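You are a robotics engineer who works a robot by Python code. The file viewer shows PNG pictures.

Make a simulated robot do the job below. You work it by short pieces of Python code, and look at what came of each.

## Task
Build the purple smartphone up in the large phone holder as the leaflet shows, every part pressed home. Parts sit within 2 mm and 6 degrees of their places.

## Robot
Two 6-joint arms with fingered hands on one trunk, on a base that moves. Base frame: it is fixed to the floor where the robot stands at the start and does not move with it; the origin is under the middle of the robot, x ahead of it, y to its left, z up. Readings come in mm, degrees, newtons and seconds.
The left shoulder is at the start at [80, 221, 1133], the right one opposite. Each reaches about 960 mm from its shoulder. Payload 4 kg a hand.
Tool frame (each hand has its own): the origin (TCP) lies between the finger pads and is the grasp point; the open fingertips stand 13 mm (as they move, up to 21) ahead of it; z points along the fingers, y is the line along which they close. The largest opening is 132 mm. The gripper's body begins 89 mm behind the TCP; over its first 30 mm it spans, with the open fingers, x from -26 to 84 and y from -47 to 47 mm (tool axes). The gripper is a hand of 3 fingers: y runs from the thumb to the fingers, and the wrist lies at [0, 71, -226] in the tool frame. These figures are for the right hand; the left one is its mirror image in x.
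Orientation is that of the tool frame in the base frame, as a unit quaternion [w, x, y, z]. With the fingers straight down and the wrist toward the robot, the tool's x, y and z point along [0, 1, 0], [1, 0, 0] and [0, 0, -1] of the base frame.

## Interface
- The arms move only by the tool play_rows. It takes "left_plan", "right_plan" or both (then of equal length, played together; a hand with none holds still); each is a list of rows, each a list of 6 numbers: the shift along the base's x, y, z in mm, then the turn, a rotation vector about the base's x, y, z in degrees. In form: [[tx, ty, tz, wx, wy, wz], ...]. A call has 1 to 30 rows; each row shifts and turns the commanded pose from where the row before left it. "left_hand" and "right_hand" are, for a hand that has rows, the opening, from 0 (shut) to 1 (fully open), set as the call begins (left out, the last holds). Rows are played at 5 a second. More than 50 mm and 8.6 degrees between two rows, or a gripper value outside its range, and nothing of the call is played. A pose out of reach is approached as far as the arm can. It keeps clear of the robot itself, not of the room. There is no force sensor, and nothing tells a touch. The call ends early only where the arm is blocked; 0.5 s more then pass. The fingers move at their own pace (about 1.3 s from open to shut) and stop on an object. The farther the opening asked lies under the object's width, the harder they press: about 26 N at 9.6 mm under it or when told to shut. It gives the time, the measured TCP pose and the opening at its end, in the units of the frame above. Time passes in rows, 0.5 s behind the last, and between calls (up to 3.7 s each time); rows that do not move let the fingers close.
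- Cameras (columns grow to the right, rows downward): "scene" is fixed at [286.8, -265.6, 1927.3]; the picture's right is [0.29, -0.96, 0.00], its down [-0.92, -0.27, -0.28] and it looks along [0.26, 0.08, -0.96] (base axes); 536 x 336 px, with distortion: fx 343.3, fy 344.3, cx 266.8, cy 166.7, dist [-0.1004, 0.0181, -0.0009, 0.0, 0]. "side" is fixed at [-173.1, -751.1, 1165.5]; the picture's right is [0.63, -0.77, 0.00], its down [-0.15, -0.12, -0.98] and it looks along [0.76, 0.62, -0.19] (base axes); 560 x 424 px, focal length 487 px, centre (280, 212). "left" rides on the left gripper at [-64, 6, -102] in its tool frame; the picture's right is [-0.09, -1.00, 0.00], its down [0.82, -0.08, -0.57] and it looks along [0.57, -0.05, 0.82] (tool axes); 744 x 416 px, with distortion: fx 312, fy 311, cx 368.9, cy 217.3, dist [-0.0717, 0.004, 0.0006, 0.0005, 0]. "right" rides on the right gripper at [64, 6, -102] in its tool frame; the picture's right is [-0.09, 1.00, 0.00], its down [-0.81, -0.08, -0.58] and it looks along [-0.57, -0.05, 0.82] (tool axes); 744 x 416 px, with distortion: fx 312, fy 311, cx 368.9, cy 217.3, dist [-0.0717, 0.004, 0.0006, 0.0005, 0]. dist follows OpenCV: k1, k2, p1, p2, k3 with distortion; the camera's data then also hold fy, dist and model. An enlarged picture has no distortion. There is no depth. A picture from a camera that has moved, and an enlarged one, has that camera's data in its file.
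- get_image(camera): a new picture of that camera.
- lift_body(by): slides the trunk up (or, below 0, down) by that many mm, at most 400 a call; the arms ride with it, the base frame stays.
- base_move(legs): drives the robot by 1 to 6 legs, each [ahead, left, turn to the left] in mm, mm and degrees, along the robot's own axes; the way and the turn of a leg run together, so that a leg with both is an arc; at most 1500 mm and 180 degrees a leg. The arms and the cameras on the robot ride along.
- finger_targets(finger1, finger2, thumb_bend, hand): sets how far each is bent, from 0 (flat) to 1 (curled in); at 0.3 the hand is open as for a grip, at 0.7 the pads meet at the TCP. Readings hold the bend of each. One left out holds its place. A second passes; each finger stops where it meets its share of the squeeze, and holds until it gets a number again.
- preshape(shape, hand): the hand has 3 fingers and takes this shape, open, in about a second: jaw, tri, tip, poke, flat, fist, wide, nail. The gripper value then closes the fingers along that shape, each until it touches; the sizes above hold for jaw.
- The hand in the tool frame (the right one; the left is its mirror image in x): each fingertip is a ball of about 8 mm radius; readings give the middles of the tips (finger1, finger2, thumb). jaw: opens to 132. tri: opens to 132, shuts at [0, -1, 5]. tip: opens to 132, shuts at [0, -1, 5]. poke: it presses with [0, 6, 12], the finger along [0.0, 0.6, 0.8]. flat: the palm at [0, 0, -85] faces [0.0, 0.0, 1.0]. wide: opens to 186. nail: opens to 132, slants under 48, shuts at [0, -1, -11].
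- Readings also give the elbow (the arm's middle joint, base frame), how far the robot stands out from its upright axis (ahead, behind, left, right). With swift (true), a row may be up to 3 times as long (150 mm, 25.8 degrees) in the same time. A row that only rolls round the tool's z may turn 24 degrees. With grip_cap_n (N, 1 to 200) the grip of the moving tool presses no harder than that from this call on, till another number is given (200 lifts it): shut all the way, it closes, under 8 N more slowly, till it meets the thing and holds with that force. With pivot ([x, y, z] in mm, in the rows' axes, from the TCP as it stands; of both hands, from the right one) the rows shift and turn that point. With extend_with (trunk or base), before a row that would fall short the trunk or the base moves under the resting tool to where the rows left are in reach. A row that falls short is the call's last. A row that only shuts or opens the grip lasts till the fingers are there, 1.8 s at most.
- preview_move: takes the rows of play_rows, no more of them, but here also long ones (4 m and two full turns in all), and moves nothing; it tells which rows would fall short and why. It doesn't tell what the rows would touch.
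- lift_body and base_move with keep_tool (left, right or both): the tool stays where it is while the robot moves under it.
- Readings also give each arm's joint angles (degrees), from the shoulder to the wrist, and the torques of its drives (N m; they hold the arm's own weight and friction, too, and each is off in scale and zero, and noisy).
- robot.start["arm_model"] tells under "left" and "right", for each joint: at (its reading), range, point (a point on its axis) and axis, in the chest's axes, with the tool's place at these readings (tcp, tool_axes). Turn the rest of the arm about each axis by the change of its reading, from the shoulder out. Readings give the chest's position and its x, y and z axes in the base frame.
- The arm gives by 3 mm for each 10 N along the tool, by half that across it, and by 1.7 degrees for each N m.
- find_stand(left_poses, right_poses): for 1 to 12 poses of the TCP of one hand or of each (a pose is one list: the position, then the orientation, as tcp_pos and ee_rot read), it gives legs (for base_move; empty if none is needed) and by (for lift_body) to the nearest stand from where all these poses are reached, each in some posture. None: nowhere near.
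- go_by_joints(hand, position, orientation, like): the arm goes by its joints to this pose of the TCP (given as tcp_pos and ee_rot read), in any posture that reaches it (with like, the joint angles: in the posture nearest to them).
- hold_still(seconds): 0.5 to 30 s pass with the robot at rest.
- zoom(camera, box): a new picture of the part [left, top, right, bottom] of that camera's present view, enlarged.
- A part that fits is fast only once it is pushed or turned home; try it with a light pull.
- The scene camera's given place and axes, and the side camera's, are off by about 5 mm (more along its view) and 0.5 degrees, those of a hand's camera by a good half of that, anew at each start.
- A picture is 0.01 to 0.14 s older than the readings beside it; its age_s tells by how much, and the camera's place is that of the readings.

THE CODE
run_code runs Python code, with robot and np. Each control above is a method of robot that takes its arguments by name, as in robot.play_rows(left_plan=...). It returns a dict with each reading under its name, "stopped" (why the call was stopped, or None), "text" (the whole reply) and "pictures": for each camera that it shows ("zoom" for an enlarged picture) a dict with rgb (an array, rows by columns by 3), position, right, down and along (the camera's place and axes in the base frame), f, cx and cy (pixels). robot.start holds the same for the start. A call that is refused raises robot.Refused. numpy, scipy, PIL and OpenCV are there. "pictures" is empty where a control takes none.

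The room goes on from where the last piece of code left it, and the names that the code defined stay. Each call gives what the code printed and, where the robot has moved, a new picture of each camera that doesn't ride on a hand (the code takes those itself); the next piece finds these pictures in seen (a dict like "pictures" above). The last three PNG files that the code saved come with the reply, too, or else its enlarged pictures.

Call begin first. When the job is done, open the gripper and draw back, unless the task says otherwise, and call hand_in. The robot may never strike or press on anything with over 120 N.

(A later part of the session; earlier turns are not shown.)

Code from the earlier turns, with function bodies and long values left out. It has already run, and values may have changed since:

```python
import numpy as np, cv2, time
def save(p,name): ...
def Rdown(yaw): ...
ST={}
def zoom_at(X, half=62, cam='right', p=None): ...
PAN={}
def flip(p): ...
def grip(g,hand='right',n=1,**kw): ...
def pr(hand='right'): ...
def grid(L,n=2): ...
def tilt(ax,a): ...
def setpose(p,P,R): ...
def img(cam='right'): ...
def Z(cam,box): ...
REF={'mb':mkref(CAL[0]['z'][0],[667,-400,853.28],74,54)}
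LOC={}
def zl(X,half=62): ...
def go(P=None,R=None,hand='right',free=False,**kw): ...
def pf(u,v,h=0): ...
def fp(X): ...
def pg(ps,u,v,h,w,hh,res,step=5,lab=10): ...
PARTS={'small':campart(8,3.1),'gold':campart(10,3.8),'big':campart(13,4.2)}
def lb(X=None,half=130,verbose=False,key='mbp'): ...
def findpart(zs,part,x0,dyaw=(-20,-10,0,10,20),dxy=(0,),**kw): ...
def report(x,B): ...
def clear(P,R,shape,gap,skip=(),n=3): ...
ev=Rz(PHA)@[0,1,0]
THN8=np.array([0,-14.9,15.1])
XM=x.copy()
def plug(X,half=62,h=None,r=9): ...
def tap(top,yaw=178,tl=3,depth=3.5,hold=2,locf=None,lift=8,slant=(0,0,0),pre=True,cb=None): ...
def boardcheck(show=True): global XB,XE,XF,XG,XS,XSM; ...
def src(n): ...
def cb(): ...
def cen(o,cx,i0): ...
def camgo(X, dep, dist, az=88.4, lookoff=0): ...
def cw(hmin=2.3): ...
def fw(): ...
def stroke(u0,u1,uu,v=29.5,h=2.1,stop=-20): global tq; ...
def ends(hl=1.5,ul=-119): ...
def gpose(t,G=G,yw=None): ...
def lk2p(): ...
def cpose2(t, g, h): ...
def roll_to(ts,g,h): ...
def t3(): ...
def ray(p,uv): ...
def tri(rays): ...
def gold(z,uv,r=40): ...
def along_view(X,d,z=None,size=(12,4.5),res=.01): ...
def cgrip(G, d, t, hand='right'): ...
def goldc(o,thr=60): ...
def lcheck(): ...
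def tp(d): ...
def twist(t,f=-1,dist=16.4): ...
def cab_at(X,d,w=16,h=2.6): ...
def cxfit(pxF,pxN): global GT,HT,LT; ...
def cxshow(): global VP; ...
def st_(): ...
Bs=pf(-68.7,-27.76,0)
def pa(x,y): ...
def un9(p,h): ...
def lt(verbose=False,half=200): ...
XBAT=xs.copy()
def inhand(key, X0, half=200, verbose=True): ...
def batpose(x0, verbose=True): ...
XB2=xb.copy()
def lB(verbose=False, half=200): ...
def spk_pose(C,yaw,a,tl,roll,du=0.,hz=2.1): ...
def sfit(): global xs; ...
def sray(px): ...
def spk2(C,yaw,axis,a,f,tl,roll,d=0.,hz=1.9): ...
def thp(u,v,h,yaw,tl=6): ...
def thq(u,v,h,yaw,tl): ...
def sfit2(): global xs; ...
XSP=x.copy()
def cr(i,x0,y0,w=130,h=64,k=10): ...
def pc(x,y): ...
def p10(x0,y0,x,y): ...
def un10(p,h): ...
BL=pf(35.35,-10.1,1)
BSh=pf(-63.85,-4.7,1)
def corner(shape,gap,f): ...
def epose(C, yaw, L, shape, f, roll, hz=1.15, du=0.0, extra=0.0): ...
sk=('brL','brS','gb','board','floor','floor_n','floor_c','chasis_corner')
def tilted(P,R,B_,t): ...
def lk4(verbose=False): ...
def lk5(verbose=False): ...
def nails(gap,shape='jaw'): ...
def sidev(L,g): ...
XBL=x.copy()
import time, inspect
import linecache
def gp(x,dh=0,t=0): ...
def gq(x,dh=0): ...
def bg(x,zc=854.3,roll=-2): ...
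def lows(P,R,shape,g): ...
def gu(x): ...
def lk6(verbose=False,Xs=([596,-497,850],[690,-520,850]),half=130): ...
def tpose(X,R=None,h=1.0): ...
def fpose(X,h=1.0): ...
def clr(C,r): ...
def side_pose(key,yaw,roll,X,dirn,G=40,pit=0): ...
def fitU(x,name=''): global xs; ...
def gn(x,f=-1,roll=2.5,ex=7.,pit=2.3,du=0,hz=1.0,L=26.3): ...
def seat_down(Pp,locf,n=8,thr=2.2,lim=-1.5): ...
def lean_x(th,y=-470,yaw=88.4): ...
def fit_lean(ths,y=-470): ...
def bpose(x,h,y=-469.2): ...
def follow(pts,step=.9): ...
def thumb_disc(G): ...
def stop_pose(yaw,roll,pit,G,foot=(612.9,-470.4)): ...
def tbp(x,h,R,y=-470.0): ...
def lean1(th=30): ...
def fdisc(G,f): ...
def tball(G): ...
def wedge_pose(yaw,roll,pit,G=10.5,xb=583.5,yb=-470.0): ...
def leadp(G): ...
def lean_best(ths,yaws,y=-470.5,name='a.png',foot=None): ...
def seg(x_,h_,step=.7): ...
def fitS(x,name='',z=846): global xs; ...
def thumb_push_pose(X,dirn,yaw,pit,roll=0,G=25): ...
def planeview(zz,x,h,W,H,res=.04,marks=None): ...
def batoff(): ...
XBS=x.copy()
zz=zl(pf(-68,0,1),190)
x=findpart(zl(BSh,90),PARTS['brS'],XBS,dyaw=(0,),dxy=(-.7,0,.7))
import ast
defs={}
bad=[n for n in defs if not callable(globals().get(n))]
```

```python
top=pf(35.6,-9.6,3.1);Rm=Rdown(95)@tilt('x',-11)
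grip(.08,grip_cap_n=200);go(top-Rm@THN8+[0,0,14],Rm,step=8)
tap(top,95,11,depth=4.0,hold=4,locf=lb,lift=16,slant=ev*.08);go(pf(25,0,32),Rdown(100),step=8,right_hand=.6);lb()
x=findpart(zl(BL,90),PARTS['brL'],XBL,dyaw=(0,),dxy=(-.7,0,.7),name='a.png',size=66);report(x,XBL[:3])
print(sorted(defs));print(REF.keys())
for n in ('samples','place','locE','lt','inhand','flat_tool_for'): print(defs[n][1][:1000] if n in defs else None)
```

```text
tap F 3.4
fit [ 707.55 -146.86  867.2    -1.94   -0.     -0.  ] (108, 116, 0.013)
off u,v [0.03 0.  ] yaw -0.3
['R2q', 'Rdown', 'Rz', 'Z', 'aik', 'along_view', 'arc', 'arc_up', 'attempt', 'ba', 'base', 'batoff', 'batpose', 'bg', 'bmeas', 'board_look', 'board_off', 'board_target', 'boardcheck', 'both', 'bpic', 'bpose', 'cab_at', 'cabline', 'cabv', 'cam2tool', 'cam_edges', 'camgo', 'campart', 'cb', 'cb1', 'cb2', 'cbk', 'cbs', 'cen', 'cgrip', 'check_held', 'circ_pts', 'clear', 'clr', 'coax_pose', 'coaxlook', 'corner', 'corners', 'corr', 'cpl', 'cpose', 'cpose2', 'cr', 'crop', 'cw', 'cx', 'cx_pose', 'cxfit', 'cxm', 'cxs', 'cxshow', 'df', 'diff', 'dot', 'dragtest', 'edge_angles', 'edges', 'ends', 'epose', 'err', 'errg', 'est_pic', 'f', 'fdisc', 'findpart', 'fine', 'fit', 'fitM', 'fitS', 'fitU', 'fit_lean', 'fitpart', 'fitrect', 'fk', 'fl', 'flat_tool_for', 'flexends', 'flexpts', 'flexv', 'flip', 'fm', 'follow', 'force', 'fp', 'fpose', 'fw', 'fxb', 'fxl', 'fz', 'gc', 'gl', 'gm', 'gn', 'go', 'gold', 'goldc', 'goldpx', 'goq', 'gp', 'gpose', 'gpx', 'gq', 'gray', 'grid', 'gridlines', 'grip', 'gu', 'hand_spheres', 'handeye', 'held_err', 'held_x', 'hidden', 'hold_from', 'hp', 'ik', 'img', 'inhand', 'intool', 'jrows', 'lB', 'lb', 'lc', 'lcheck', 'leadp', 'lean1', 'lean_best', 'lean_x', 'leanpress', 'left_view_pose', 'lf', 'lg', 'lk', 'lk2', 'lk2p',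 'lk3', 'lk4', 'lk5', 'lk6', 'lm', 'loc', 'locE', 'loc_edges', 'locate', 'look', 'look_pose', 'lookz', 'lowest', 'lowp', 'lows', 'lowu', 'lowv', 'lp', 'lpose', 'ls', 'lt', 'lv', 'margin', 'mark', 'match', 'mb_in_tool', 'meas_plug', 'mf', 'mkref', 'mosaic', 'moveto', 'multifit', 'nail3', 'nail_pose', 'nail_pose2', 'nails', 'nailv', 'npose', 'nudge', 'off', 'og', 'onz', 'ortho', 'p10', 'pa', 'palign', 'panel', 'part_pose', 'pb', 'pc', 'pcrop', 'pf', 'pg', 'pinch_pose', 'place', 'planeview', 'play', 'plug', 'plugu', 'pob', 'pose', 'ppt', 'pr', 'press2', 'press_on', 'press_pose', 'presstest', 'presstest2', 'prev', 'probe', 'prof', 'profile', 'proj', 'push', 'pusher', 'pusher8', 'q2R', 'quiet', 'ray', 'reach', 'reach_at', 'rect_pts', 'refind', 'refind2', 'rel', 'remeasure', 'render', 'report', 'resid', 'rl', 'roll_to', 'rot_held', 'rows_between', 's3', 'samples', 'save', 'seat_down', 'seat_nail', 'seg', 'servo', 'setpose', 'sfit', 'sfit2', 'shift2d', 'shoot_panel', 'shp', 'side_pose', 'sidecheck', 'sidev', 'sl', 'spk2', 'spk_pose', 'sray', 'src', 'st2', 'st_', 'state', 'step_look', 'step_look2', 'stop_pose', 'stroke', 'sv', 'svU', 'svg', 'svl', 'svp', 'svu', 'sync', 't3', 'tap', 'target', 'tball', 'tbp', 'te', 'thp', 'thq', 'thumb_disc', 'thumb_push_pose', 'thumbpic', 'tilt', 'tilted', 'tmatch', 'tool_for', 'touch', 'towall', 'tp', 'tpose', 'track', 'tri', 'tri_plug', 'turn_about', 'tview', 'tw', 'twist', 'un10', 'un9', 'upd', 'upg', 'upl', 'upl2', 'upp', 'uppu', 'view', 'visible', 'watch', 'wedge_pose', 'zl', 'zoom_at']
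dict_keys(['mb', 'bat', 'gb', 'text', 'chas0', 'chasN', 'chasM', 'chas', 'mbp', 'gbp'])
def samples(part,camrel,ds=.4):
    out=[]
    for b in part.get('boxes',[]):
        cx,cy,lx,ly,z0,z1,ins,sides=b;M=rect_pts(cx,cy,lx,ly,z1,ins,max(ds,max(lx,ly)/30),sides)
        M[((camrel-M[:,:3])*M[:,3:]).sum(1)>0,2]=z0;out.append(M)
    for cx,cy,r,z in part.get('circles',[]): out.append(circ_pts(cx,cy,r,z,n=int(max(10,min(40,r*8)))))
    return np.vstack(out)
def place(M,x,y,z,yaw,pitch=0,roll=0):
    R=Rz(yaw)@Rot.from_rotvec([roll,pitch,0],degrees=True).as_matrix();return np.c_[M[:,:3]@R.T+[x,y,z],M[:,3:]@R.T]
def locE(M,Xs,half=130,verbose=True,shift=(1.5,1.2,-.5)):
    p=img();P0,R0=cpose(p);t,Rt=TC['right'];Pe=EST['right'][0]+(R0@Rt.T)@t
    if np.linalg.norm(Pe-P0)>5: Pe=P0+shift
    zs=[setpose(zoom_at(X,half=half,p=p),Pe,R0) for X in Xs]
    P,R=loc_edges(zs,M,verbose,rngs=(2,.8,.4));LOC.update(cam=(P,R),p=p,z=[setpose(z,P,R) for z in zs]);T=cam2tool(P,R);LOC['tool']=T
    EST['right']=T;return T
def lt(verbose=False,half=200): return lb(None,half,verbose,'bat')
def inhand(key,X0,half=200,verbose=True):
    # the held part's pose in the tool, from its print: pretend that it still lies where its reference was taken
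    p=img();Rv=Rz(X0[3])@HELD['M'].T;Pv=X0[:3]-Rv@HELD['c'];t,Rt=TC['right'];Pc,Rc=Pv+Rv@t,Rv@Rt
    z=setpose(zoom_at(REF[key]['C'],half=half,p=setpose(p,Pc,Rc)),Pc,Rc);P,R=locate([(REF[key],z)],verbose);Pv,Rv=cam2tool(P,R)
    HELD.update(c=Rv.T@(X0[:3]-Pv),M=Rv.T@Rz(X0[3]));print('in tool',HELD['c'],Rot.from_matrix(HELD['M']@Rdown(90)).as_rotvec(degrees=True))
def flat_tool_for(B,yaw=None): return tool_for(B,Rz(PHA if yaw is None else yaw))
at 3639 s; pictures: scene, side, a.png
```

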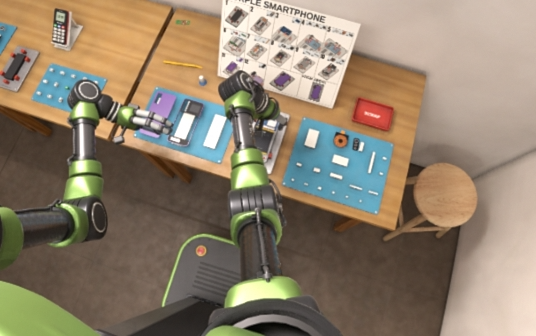

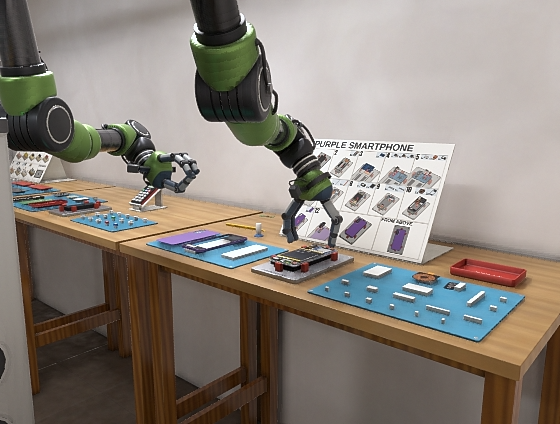

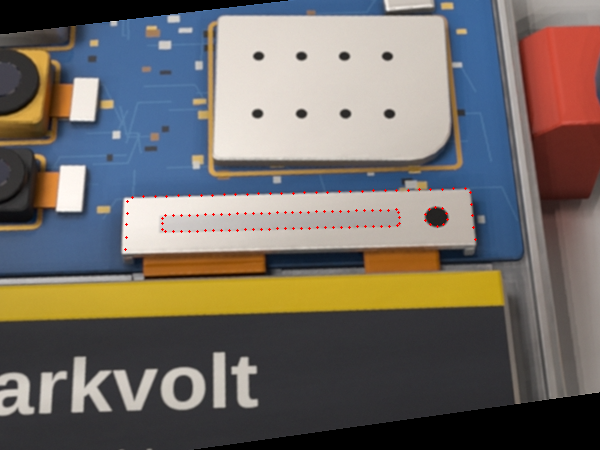

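```python
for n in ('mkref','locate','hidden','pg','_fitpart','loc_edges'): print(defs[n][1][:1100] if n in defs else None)
go(pf(0,0,62),Rdown(88.4),step=12,right_hand=1.);lB(True);ZA=zl(pf(-10,0,0),372)
save(flip(LOC['p']),'c.png');save(pg(ZA,0,0,3,130,240,.18,5,20),'a.png')
```

```text
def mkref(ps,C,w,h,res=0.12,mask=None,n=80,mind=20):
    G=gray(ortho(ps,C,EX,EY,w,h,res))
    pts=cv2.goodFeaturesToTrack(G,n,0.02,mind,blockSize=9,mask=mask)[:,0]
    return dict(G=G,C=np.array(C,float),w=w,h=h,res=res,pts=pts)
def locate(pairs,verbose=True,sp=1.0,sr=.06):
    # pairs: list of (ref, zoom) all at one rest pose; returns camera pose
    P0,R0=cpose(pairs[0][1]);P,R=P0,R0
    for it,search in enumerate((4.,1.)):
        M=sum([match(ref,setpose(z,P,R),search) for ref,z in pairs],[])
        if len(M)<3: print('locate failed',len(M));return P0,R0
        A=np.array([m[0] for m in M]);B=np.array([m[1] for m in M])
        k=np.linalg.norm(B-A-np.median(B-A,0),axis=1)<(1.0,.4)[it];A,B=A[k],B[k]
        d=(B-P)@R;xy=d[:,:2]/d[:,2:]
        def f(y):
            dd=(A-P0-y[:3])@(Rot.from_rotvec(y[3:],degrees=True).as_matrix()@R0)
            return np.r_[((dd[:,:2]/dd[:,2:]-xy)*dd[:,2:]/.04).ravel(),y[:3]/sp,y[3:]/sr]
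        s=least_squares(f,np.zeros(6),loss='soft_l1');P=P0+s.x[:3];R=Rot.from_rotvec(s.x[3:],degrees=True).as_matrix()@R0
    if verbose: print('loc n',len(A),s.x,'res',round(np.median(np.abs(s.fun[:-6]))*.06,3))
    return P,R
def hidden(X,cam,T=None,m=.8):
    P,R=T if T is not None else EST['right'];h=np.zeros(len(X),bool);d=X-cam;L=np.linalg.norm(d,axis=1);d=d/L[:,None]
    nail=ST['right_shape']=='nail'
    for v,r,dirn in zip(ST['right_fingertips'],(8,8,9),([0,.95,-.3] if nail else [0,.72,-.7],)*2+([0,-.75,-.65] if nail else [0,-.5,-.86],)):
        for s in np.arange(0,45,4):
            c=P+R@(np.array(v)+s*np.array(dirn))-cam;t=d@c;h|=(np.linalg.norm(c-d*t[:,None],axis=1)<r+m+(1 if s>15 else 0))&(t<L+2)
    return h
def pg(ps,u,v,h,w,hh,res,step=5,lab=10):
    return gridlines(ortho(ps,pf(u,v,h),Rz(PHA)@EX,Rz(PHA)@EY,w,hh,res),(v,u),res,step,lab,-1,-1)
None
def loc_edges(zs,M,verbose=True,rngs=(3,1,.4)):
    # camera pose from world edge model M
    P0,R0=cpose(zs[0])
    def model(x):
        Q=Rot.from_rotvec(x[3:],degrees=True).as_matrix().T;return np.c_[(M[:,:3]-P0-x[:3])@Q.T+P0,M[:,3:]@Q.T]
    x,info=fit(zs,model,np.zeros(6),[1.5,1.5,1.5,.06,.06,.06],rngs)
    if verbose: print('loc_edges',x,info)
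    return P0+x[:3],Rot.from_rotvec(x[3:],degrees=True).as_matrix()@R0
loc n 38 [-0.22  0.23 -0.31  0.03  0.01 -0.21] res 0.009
at 3640 s; pictures: scene, side, c.png, a.png
```

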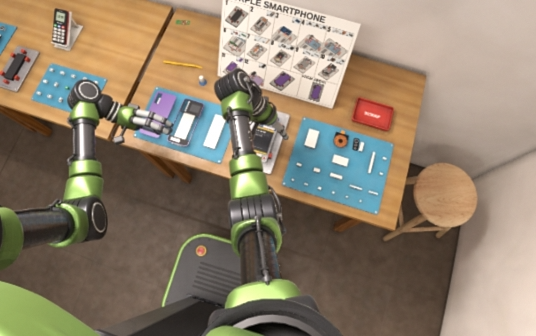

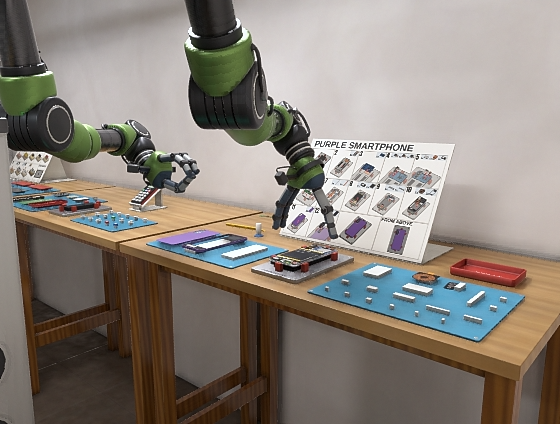

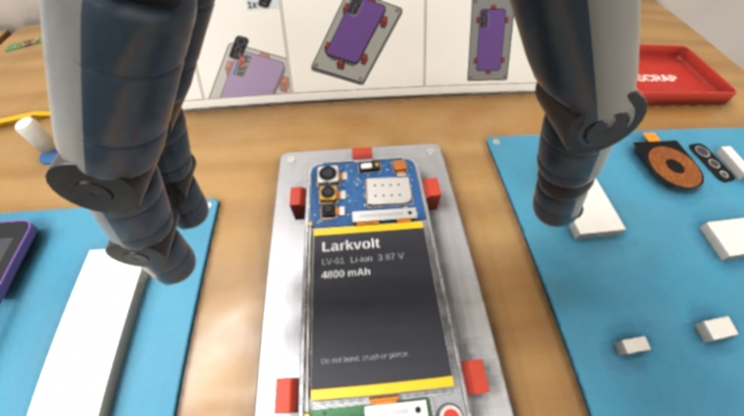

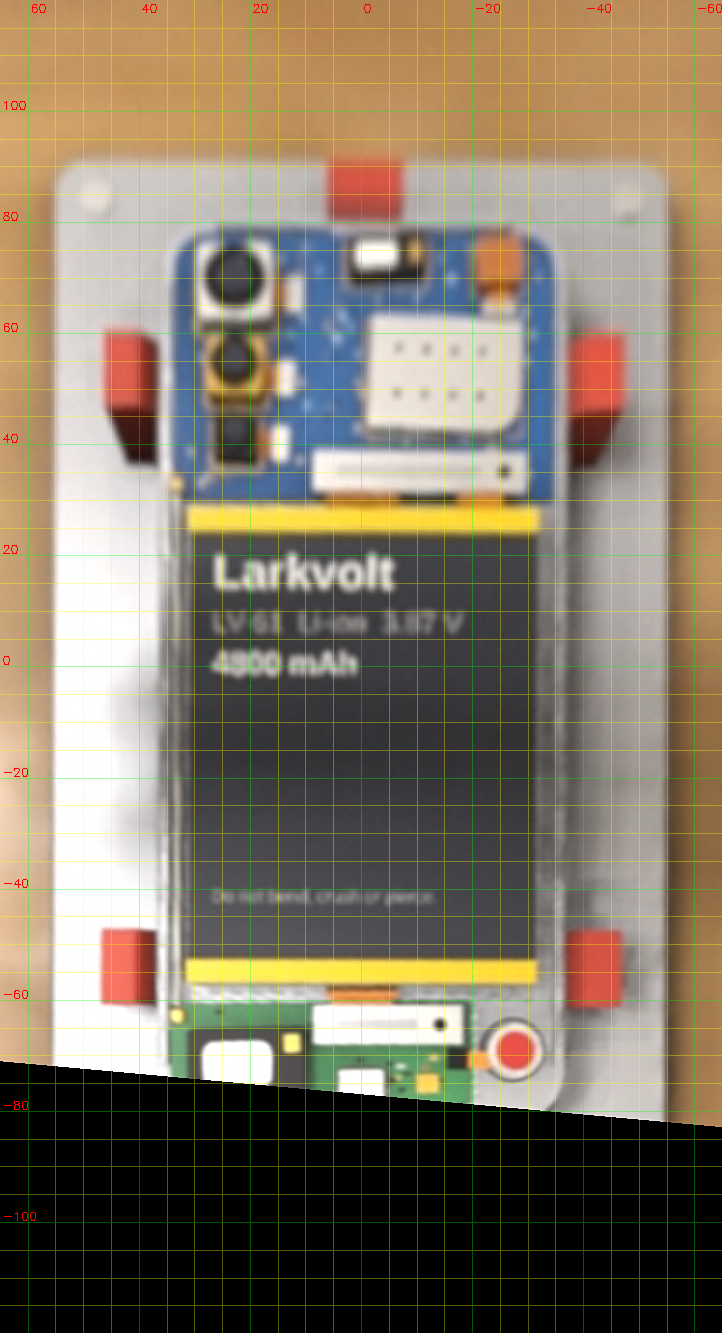

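```python
VW=[]
for u_,h_ in ((40,30),(-10,30),(-65,30)):
    go(pf(u_,0,h_),Rdown(88.4),step=14);lB();lB(True);p=setpose(LOC['p'],*LOC['cam']);cam=LOC['cam'];D_={}
    for k,X in dict(tl=pf(55,43,0),tr=pf(55,-43,0),t=pf(87,0,0),bl=pf(-55,43,0),br=pf(-55,-43,0),b=pf(-87,0,0),s1=pf(102,54,-16),s2=pf(102,-54,-16),s3=pf(-102,54,-16),s4=pf(-102,-54,-16)).items():
        d_=(X-cam[0])@cam[1];
        if abs(d_[0]/d_[2])<1.05 and abs(d_[1]/d_[2])<.6:
            try: D_[k]=setpose(zoom_at(X,half=70,p=p),*cam)
            except Exception as e: print(k,e)
    VW.append(D_);print(list(D_))
L=[]
for k,(u_,v_) in dict(tl=(55,43),tr=(55,-43),t=(87,0),bl=(-55,43),br=(-55,-43),b=(-87,0)).items():
    vs=[D_[k] for D_ in VW if k in D_];vs=(vs+vs)[:2] if k[0]=='t' else (vs+vs)[-2:]
    L+=[pg(v__,u_,v_,3,24,24,.07,1,5) for v__ in vs]
save(grid(L,4),'a.png')
L=[]
for k,(u_,v_) in dict(s1=(102,54),s2=(102,-54),s3=(-102,54),s4=(-102,-54)).items():
    vs=[D_[k] for D_ in VW if k in D_]
    if vs: L+=[pg(v__,u_,v_,-16.2,24,24,.07,1,5) for v__ in (vs+vs)[:2]]
save(grid(L,4),'b.png')
```

```text
loc n 38 [ 0.02  0.3  -0.01  0.02 -0.01 -0.32] res 0.009
['tl', 'tr', 't', 's1', 's2']
loc n 38 [ 0.07  0.19  0.01  0.08  0.01 -0.3 ] res 0.012
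['tl', 'tr', 't', 'bl', 'br', 's1', 's2']
loc n 38 [ 0.07  0.19 -0.04  0.02  0.01 -0.2 ] res 0.022
['tl', 'tr', 't', 'bl', 'br', 'b', 's1', 's2', 's3', 's4']
at 3645 s; pictures: scene, side, a.png, b.png
```

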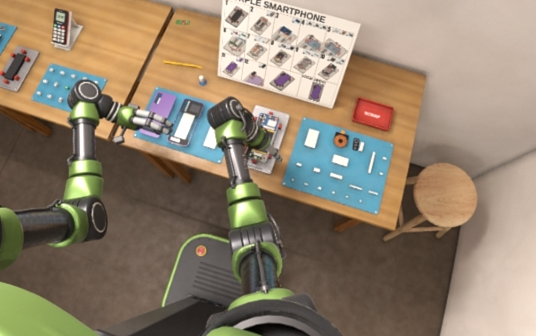

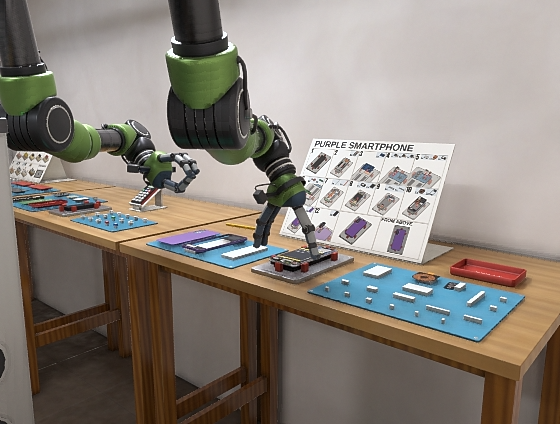

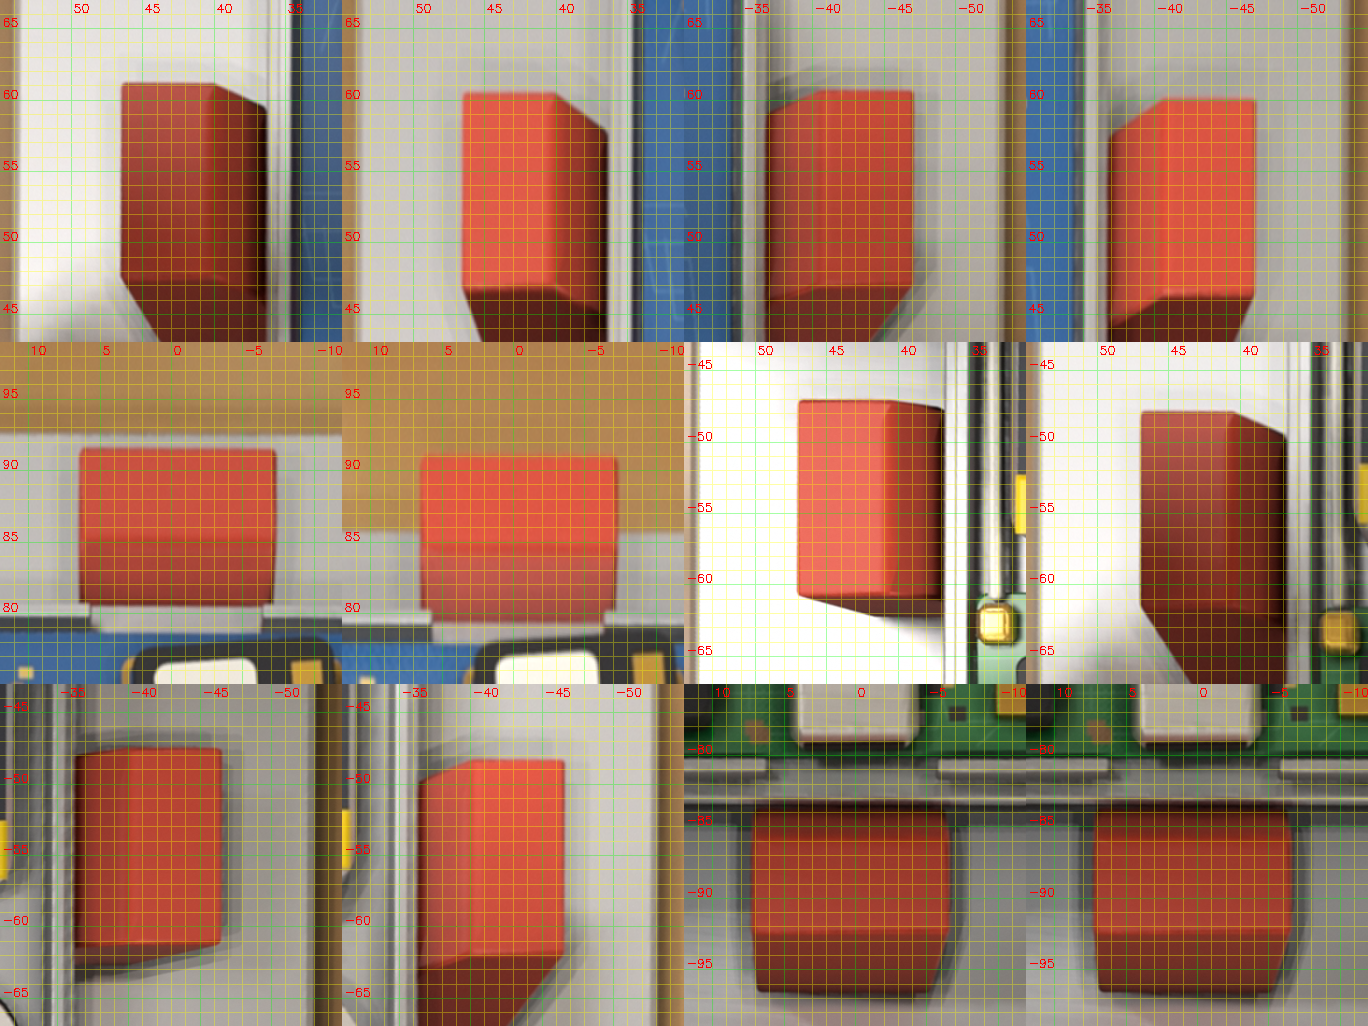

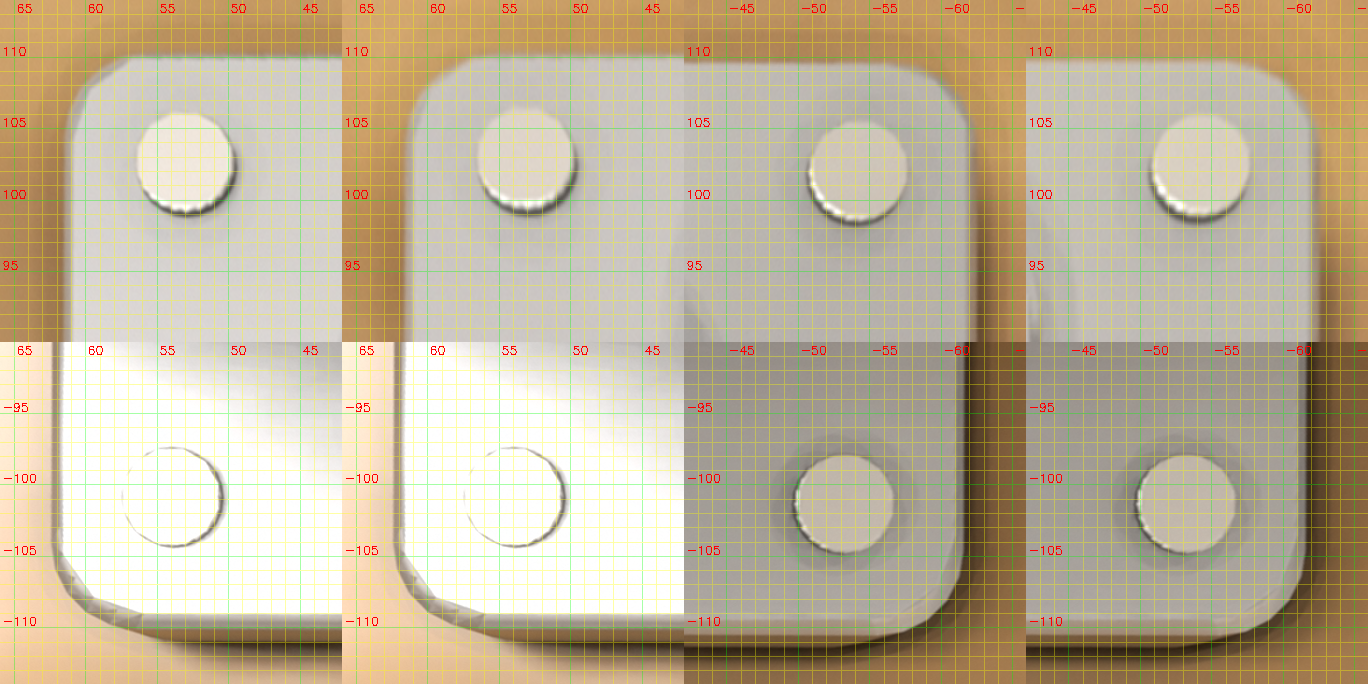

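```python
print(sorted(defs.keys()))
print([ (i,np.asarray(PAN[i]).shape) for i in (10,11,12,13,14)])
from PIL import Image
def _im(a):
    return a if isinstance(a,Image.Image) else Image.fromarray(np.asarray(a))
for i in (10,11,12):
    _im(PAN[i]).save(f'p{i}.png')
```

```text
['R2q', 'Rdown', 'Rz', 'Z', 'aik', 'along_view', 'arc', 'arc_up', 'attempt', 'ba', 'base', 'batoff', 'batpose', 'bg', 'bmeas', 'board_look', 'board_off', 'board_target', 'boardcheck', 'both', 'bpic', 'bpose', 'cab_at', 'cabline', 'cabv', 'cam2tool', 'cam_edges', 'camgo', 'campart', 'cb', 'cb1', 'cb2', 'cbk', 'cbs', 'cen', 'cgrip', 'check_held', 'circ_pts', 'clear', 'clr', 'coax_pose', 'coaxlook', 'corner', 'corners', 'corr', 'cpl', 'cpose', 'cpose2', 'cr', 'crop', 'cw', 'cx', 'cx_pose', 'cxfit', 'cxm', 'cxs', 'cxshow', 'df', 'diff', 'dot', 'dragtest', 'edge_angles', 'edges', 'ends', 'epose', 'err', 'errg', 'est_pic', 'f', 'fdisc', 'findpart', 'fine', 'fit', 'fitM', 'fitS', 'fitU', 'fit_lean', 'fitpart', 'fitrect', 'fk', 'fl', 'flat_tool_for', 'flexends', 'flexpts', 'flexv', 'flip', 'fm', 'follow', 'force', 'fp', 'fpose', 'fw', 'fxb', 'fxl', 'fz', 'gc', 'gl', 'gm', 'gn', 'go', 'gold', 'goldc', 'goldpx', 'goq', 'gp', 'gpose', 'gpx', 'gq', 'gray', 'grid', 'gridlines', 'grip', 'gu', 'hand_spheres', 'handeye', 'held_err', 'held_x', 'hidden', 'hold_from', 'hp', 'ik', 'img', 'inhand', 'intool', 'jrows', 'lB', 'lb', 'lc', 'lcheck', 'leadp', 'lean1', 'lean_best', 'lean_x', 'leanpress', 'left_view_pose', 'lf', 'lg', 'lk', 'lk2', 'lk2p', 'lk3', 'lk4', 'lk5', 'lk6', 'lm', 'loc', 'locE', 'loc_edges', 'locate', 'look', 'look_pose', 'lookz', 'lowest', 'lowp', 'lows', 'lowu', 'lowv', 'lp', 'lpose', 'ls', 'lt', 'lv', 'margin', 'mark', 'match', 'mb_in_tool', 'meas_plug', 'mf', 'mkref', 'mosaic', 'moveto', 'multifit',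 'nail3', 'nail_pose', 'nail_pose2', 'nails', 'nailv', 'npose', 'nudge', 'off', 'og', 'onz', 'ortho', 'p10', 'pa', 'palign', 'panel', 'part_pose', 'pb', 'pc', 'pcrop', 'pf', 'pg', 'pinch_pose', 'place', 'planeview', 'play', 'plug', 'plugu', 'pob', 'pose', 'ppt', 'pr', 'press2', 'press_on', 'press_pose', 'presstest', 'presstest2', 'prev', 'probe', 'prof', 'profile', 'proj', 'push', 'pusher', 'pusher8', 'q2R', 'quiet', 'ray', 'reach', 'reach_at', 'rect_pts', 'refind', 'refind2', 'rel', 'remeasure', 'render', 'report', 'resid', 'rl', 'roll_to', 'rot_held', 'rows_between', 's3', 'samples', 'save', 'seat_down', 'seat_nail', 'seg', 'servo', 'setpose', 'sfit', 'sfit2', 'shift2d', 'shoot_panel', 'shp', 'side_pose', 'sidecheck', 'sidev', 'sl', 'spk2', 'spk_pose', 'sray', 'src', 'st2', 'st_', 'state', 'step_look', 'step_look2', 'stop_pose', 'stroke', 'sv', 'svU', 'svg', 'svl', 'svp', 'svu', 'sync', 't3', 'tap', 'target', 'tball', 'tbp', 'te', 'thp', 'thq', 'thumb_disc', 'thumb_push_pose', 'thumbpic', 'tilt', 'tilted', 'tmatch', 'tool_for', 'touch', 'towall', 'tp', 'tpose', 'track', 'tri', 'tri_plug', 'turn_about', 'tview', 'tw', 'twist', 'un10', 'un9', 'upd', 'upg', 'upl', 'upl2', 'upp', 'uppu', 'view', 'visible', 'watch', 'wedge_pose', 'zl', 'zoom_at']
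[(10, (863, 863, 3)), (11, (863, 863, 3)), (12, (863, 863, 3)), (13, (863, 1136, 3)), (14, (863, 1136, 3))]
at 3645 s; pictures: p10.png, p11.png, p12.png
```

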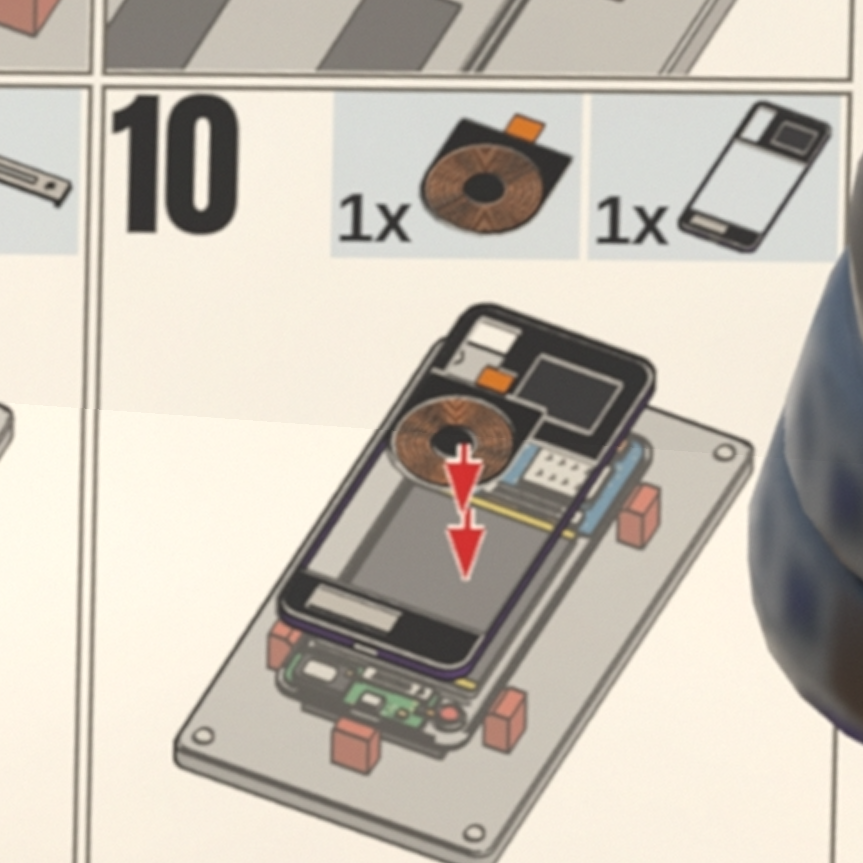

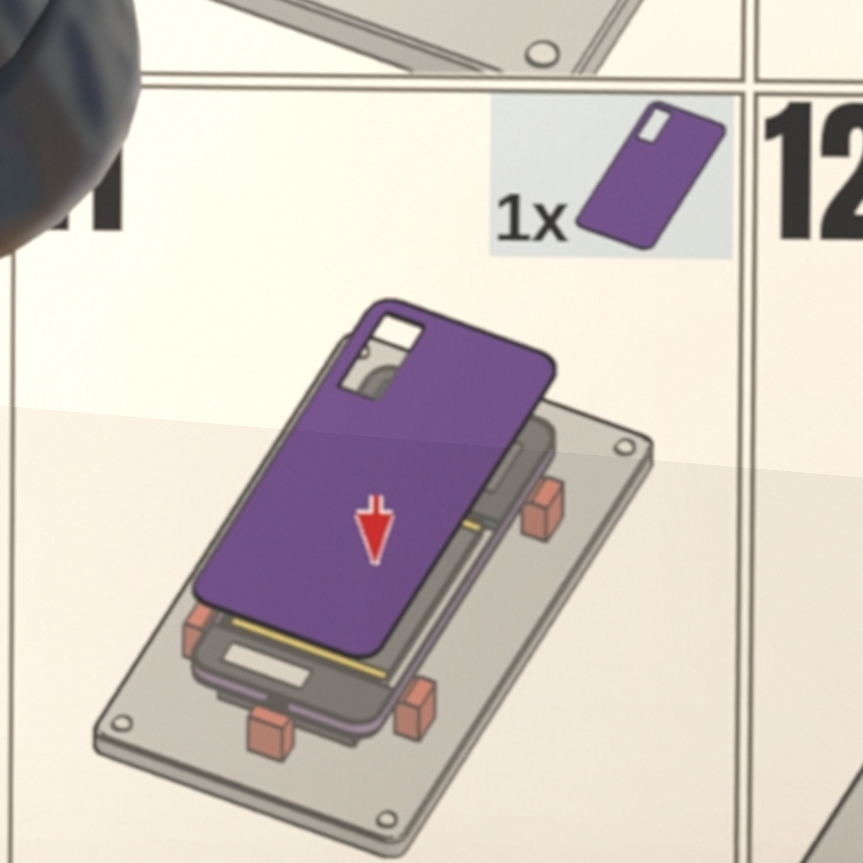

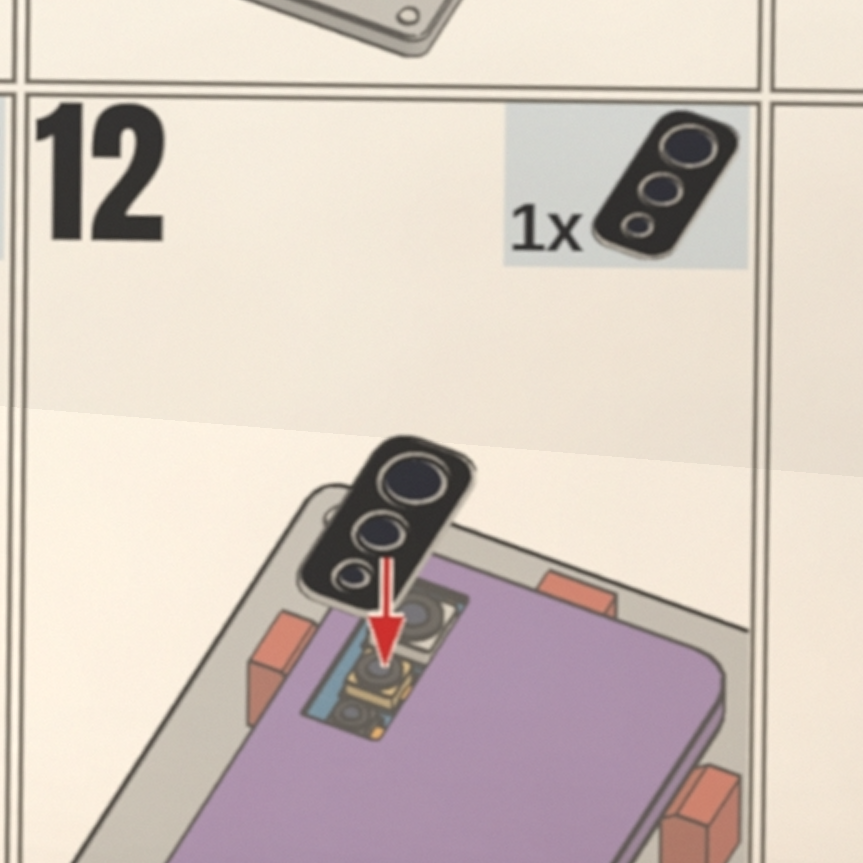

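```python
for i in (13,14):
    _im(PAN[i]).save(f'p{i}.png')
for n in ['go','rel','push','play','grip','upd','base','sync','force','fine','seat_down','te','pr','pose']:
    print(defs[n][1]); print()
```

```text
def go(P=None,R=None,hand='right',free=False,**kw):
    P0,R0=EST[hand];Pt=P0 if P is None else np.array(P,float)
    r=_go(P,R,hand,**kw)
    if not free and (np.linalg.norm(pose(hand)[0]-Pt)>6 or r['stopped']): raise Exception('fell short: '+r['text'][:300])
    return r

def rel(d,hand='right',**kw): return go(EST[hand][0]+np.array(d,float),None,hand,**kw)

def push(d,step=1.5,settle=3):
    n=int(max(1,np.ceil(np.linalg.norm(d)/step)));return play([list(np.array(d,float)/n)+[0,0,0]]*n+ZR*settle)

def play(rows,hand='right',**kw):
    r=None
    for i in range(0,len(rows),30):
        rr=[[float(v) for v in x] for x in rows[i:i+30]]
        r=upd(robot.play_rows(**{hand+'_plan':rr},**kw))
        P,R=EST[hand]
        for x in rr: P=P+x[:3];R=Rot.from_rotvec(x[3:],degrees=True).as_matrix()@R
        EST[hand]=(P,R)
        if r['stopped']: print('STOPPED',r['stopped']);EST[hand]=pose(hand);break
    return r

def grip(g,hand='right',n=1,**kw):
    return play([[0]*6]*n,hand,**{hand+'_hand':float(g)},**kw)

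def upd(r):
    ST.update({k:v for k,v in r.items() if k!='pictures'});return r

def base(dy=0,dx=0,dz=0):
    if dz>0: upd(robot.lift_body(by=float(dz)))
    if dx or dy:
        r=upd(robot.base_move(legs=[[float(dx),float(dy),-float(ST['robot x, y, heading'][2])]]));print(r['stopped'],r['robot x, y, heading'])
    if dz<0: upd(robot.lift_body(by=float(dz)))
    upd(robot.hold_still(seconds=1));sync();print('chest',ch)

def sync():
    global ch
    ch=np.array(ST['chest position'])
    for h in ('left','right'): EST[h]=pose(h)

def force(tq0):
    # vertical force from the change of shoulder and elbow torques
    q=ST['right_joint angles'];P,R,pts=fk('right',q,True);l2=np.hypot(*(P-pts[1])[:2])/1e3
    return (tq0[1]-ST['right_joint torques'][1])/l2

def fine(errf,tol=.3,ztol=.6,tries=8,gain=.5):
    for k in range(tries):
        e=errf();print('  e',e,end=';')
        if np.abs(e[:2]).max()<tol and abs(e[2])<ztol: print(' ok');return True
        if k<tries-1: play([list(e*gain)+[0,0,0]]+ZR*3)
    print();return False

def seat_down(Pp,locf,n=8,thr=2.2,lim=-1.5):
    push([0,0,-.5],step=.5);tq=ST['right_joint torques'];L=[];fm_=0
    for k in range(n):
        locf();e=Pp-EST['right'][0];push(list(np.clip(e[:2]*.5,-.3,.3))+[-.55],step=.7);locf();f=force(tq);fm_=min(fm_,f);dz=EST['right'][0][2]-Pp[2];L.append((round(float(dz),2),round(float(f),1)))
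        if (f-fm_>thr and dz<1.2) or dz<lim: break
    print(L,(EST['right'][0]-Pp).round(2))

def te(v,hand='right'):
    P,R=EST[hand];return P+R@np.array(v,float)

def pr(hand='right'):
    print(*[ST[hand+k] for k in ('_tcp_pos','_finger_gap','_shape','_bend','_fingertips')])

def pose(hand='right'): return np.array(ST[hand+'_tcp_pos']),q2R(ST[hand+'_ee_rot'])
at 3645 s; pictures: p13.png, p14.png
```

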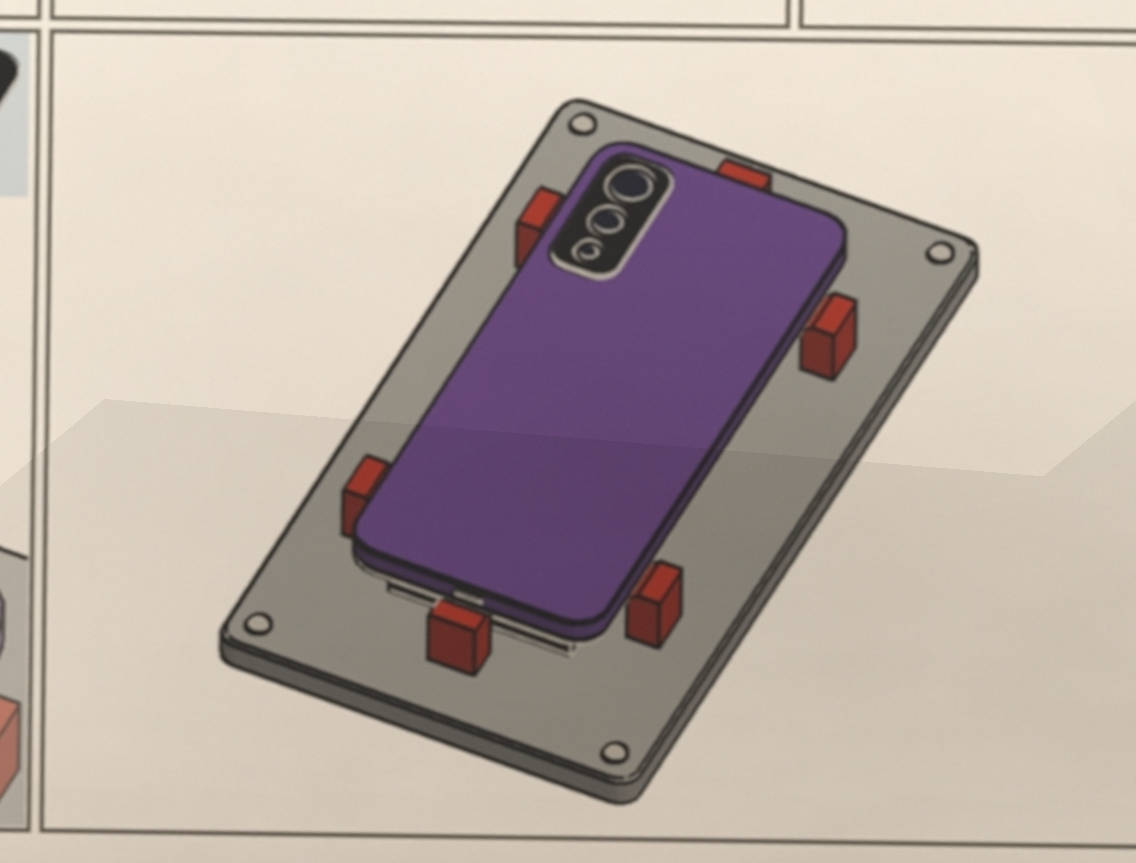

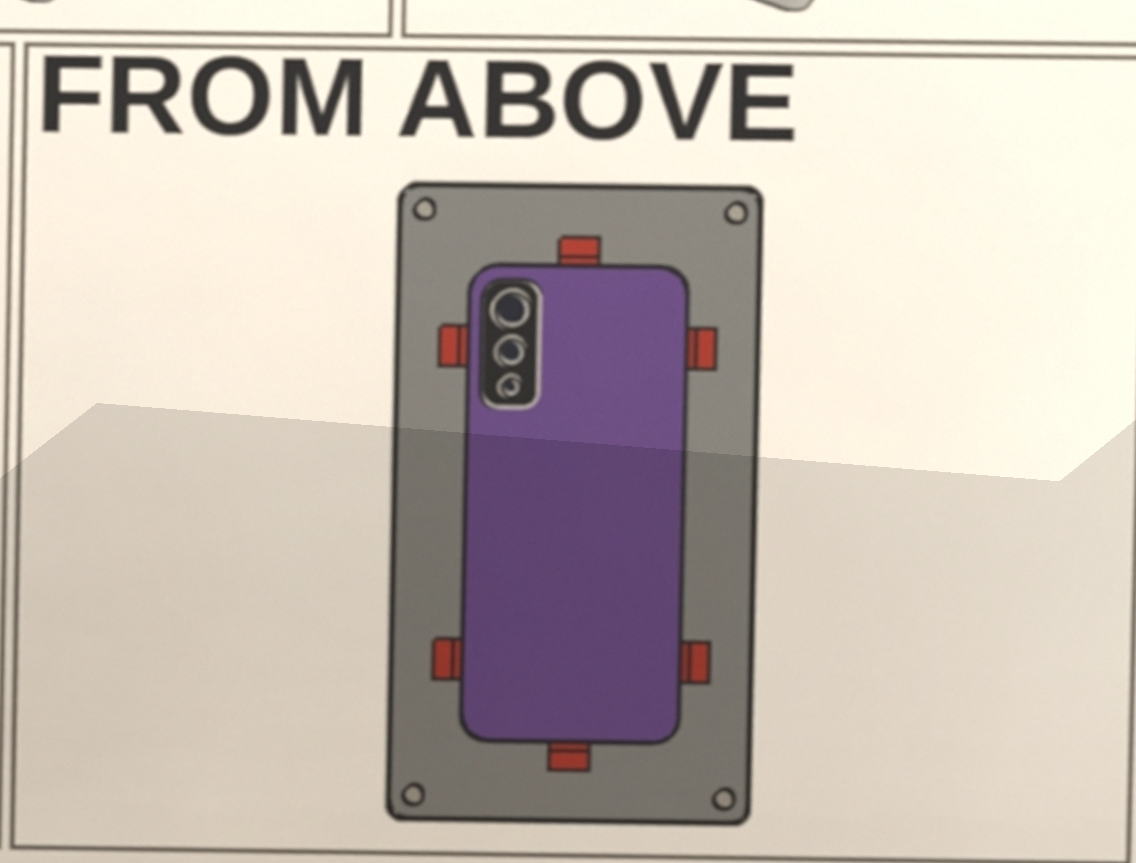

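```python
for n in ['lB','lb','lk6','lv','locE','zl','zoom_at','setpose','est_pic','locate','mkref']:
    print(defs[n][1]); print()
save('x',np.zeros((10,10,3),np.uint8)) if False else None
```

```text
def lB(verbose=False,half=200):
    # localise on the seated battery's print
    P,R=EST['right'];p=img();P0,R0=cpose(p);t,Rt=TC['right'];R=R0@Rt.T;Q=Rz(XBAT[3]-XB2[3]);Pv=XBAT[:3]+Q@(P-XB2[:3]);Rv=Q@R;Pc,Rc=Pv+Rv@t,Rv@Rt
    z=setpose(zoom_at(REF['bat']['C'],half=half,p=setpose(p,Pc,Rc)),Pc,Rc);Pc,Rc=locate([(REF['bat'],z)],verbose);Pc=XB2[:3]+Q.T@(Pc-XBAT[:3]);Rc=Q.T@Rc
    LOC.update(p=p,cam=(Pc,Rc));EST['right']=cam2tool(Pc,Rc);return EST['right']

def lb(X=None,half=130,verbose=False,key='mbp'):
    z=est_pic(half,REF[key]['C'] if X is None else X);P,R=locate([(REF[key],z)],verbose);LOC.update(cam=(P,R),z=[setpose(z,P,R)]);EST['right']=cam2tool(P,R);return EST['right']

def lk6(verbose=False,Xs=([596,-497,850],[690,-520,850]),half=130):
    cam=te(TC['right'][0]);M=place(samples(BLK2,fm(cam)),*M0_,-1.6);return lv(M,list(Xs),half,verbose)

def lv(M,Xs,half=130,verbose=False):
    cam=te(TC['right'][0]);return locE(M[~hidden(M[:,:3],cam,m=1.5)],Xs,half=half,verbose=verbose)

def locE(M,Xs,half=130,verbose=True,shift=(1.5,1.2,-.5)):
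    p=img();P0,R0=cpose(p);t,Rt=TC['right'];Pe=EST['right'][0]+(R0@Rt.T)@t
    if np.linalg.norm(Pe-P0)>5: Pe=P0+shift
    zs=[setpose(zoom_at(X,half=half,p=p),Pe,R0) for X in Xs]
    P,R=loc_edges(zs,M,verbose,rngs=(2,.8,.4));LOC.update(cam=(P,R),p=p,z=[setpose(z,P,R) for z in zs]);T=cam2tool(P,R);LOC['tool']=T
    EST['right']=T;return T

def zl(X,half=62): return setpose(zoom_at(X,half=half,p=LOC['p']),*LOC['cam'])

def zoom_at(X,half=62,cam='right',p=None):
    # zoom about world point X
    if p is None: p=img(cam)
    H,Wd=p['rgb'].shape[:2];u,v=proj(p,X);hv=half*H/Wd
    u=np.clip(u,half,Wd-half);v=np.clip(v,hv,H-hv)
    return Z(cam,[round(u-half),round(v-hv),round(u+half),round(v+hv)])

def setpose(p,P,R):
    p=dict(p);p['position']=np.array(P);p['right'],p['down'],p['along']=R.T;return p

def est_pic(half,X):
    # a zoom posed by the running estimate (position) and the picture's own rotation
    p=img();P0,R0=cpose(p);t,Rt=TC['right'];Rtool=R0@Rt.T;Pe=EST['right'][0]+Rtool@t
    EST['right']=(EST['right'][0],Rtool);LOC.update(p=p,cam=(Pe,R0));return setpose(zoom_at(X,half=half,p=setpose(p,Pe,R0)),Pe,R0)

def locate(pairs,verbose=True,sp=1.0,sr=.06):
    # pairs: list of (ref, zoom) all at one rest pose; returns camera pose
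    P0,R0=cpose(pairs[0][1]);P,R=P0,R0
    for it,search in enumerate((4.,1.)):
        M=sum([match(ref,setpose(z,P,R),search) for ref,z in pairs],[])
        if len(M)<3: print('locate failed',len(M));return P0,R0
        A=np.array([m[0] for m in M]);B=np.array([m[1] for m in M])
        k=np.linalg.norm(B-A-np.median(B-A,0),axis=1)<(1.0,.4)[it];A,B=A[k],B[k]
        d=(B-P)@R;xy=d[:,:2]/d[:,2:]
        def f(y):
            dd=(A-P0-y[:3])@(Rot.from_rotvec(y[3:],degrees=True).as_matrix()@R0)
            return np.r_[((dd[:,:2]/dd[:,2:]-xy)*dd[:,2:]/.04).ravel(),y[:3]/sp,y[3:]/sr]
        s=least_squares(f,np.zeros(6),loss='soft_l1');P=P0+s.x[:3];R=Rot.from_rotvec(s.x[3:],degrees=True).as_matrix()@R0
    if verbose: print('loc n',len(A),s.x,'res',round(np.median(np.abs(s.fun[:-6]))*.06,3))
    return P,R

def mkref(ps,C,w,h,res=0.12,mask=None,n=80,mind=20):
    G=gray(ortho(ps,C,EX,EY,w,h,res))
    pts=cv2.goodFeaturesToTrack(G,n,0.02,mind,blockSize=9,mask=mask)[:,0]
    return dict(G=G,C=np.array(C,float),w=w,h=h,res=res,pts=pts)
at 3645 s; pictures: none, as the robot has not moved
```

```python
p=img();save(flip(p),'a.png')
z=Z('scene',[100,20,436,230]);save(z,'b.png')
z=Z('side',[150,130,450,357]);save(z,'c.png')
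pr();print(ST['robot x, y, heading'],ST['chest position'],ST['left_tcp_pos'])
print(VW[0].keys(),[v['tl']['position'] for v in VW if 'tl' in v])
```

```text
[608.1, -134.7, 897.6] 131.3 jaw [0.3, 0.3, 0.29] [[12.1, 73.9, 5.0], [-12.5, 74.5, 5.7], [0.0, -75.0, 3.9]]
[110.3, -76.6, 0.3] [114.0, -77.7, 1521.3] [558.1, 103.6, 1038.4]
dict_keys(['tl', 'tr', 't', 's1', 's2']) [array([ 652.42, -130.28,  994.51]), array([ 600.24, -129.18,  994.82]), array([ 546.23, -127.68,  995.6 ])]
at 3645 s; pictures: a.png, b.png, c.png
```

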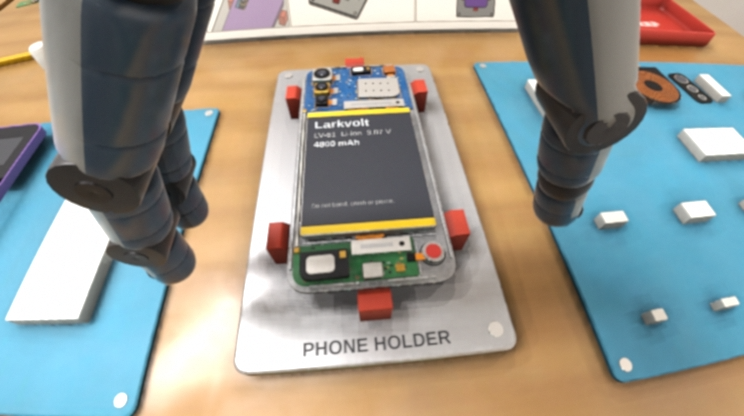

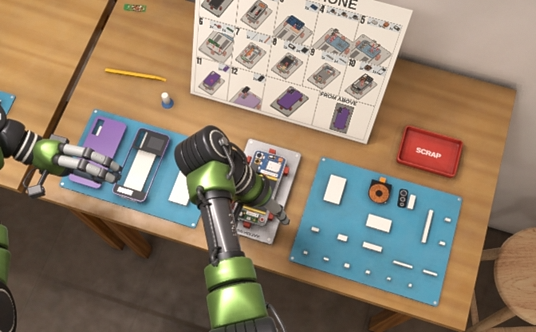

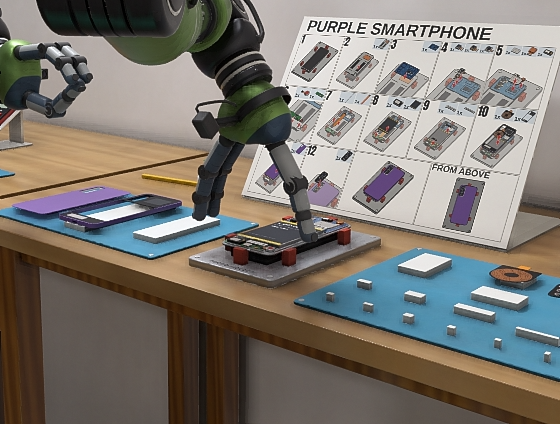

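```python
print([list(v.keys()) for v in VW])
L=[]
for v in VW:
    for k in v:
        L.append(cv2.resize(flip(v[k]),(372,208),interpolation=cv2.INTER_AREA))
while len(L)%4: L.append(L[0]*0)
save(grid(L,4),'a.png')
print(defs['_fit'][1] if '_fit' in defs else None)
print(XBAT,XB2,fp(XBAT[:3]),fp(XB2[:3]))
```

```text
[['tl', 'tr', 't', 's1', 's2'], ['tl', 'tr', 't', 'bl', 'br', 's1', 's2'], ['tl', 'tr', 't', 'bl', 'br', 'b', 's1', 's2', 's3', 's4']]
None
[ 718.62 -292.17  852.3    -1.62   -0.     -0.  ] [ 658.42 -135.06  866.29   -1.85    0.01   -0.02] [  50.17 -155.33  -13.9 ] [-14.39   0.04   0.09]
at 3645 s; pictures: a.png
```

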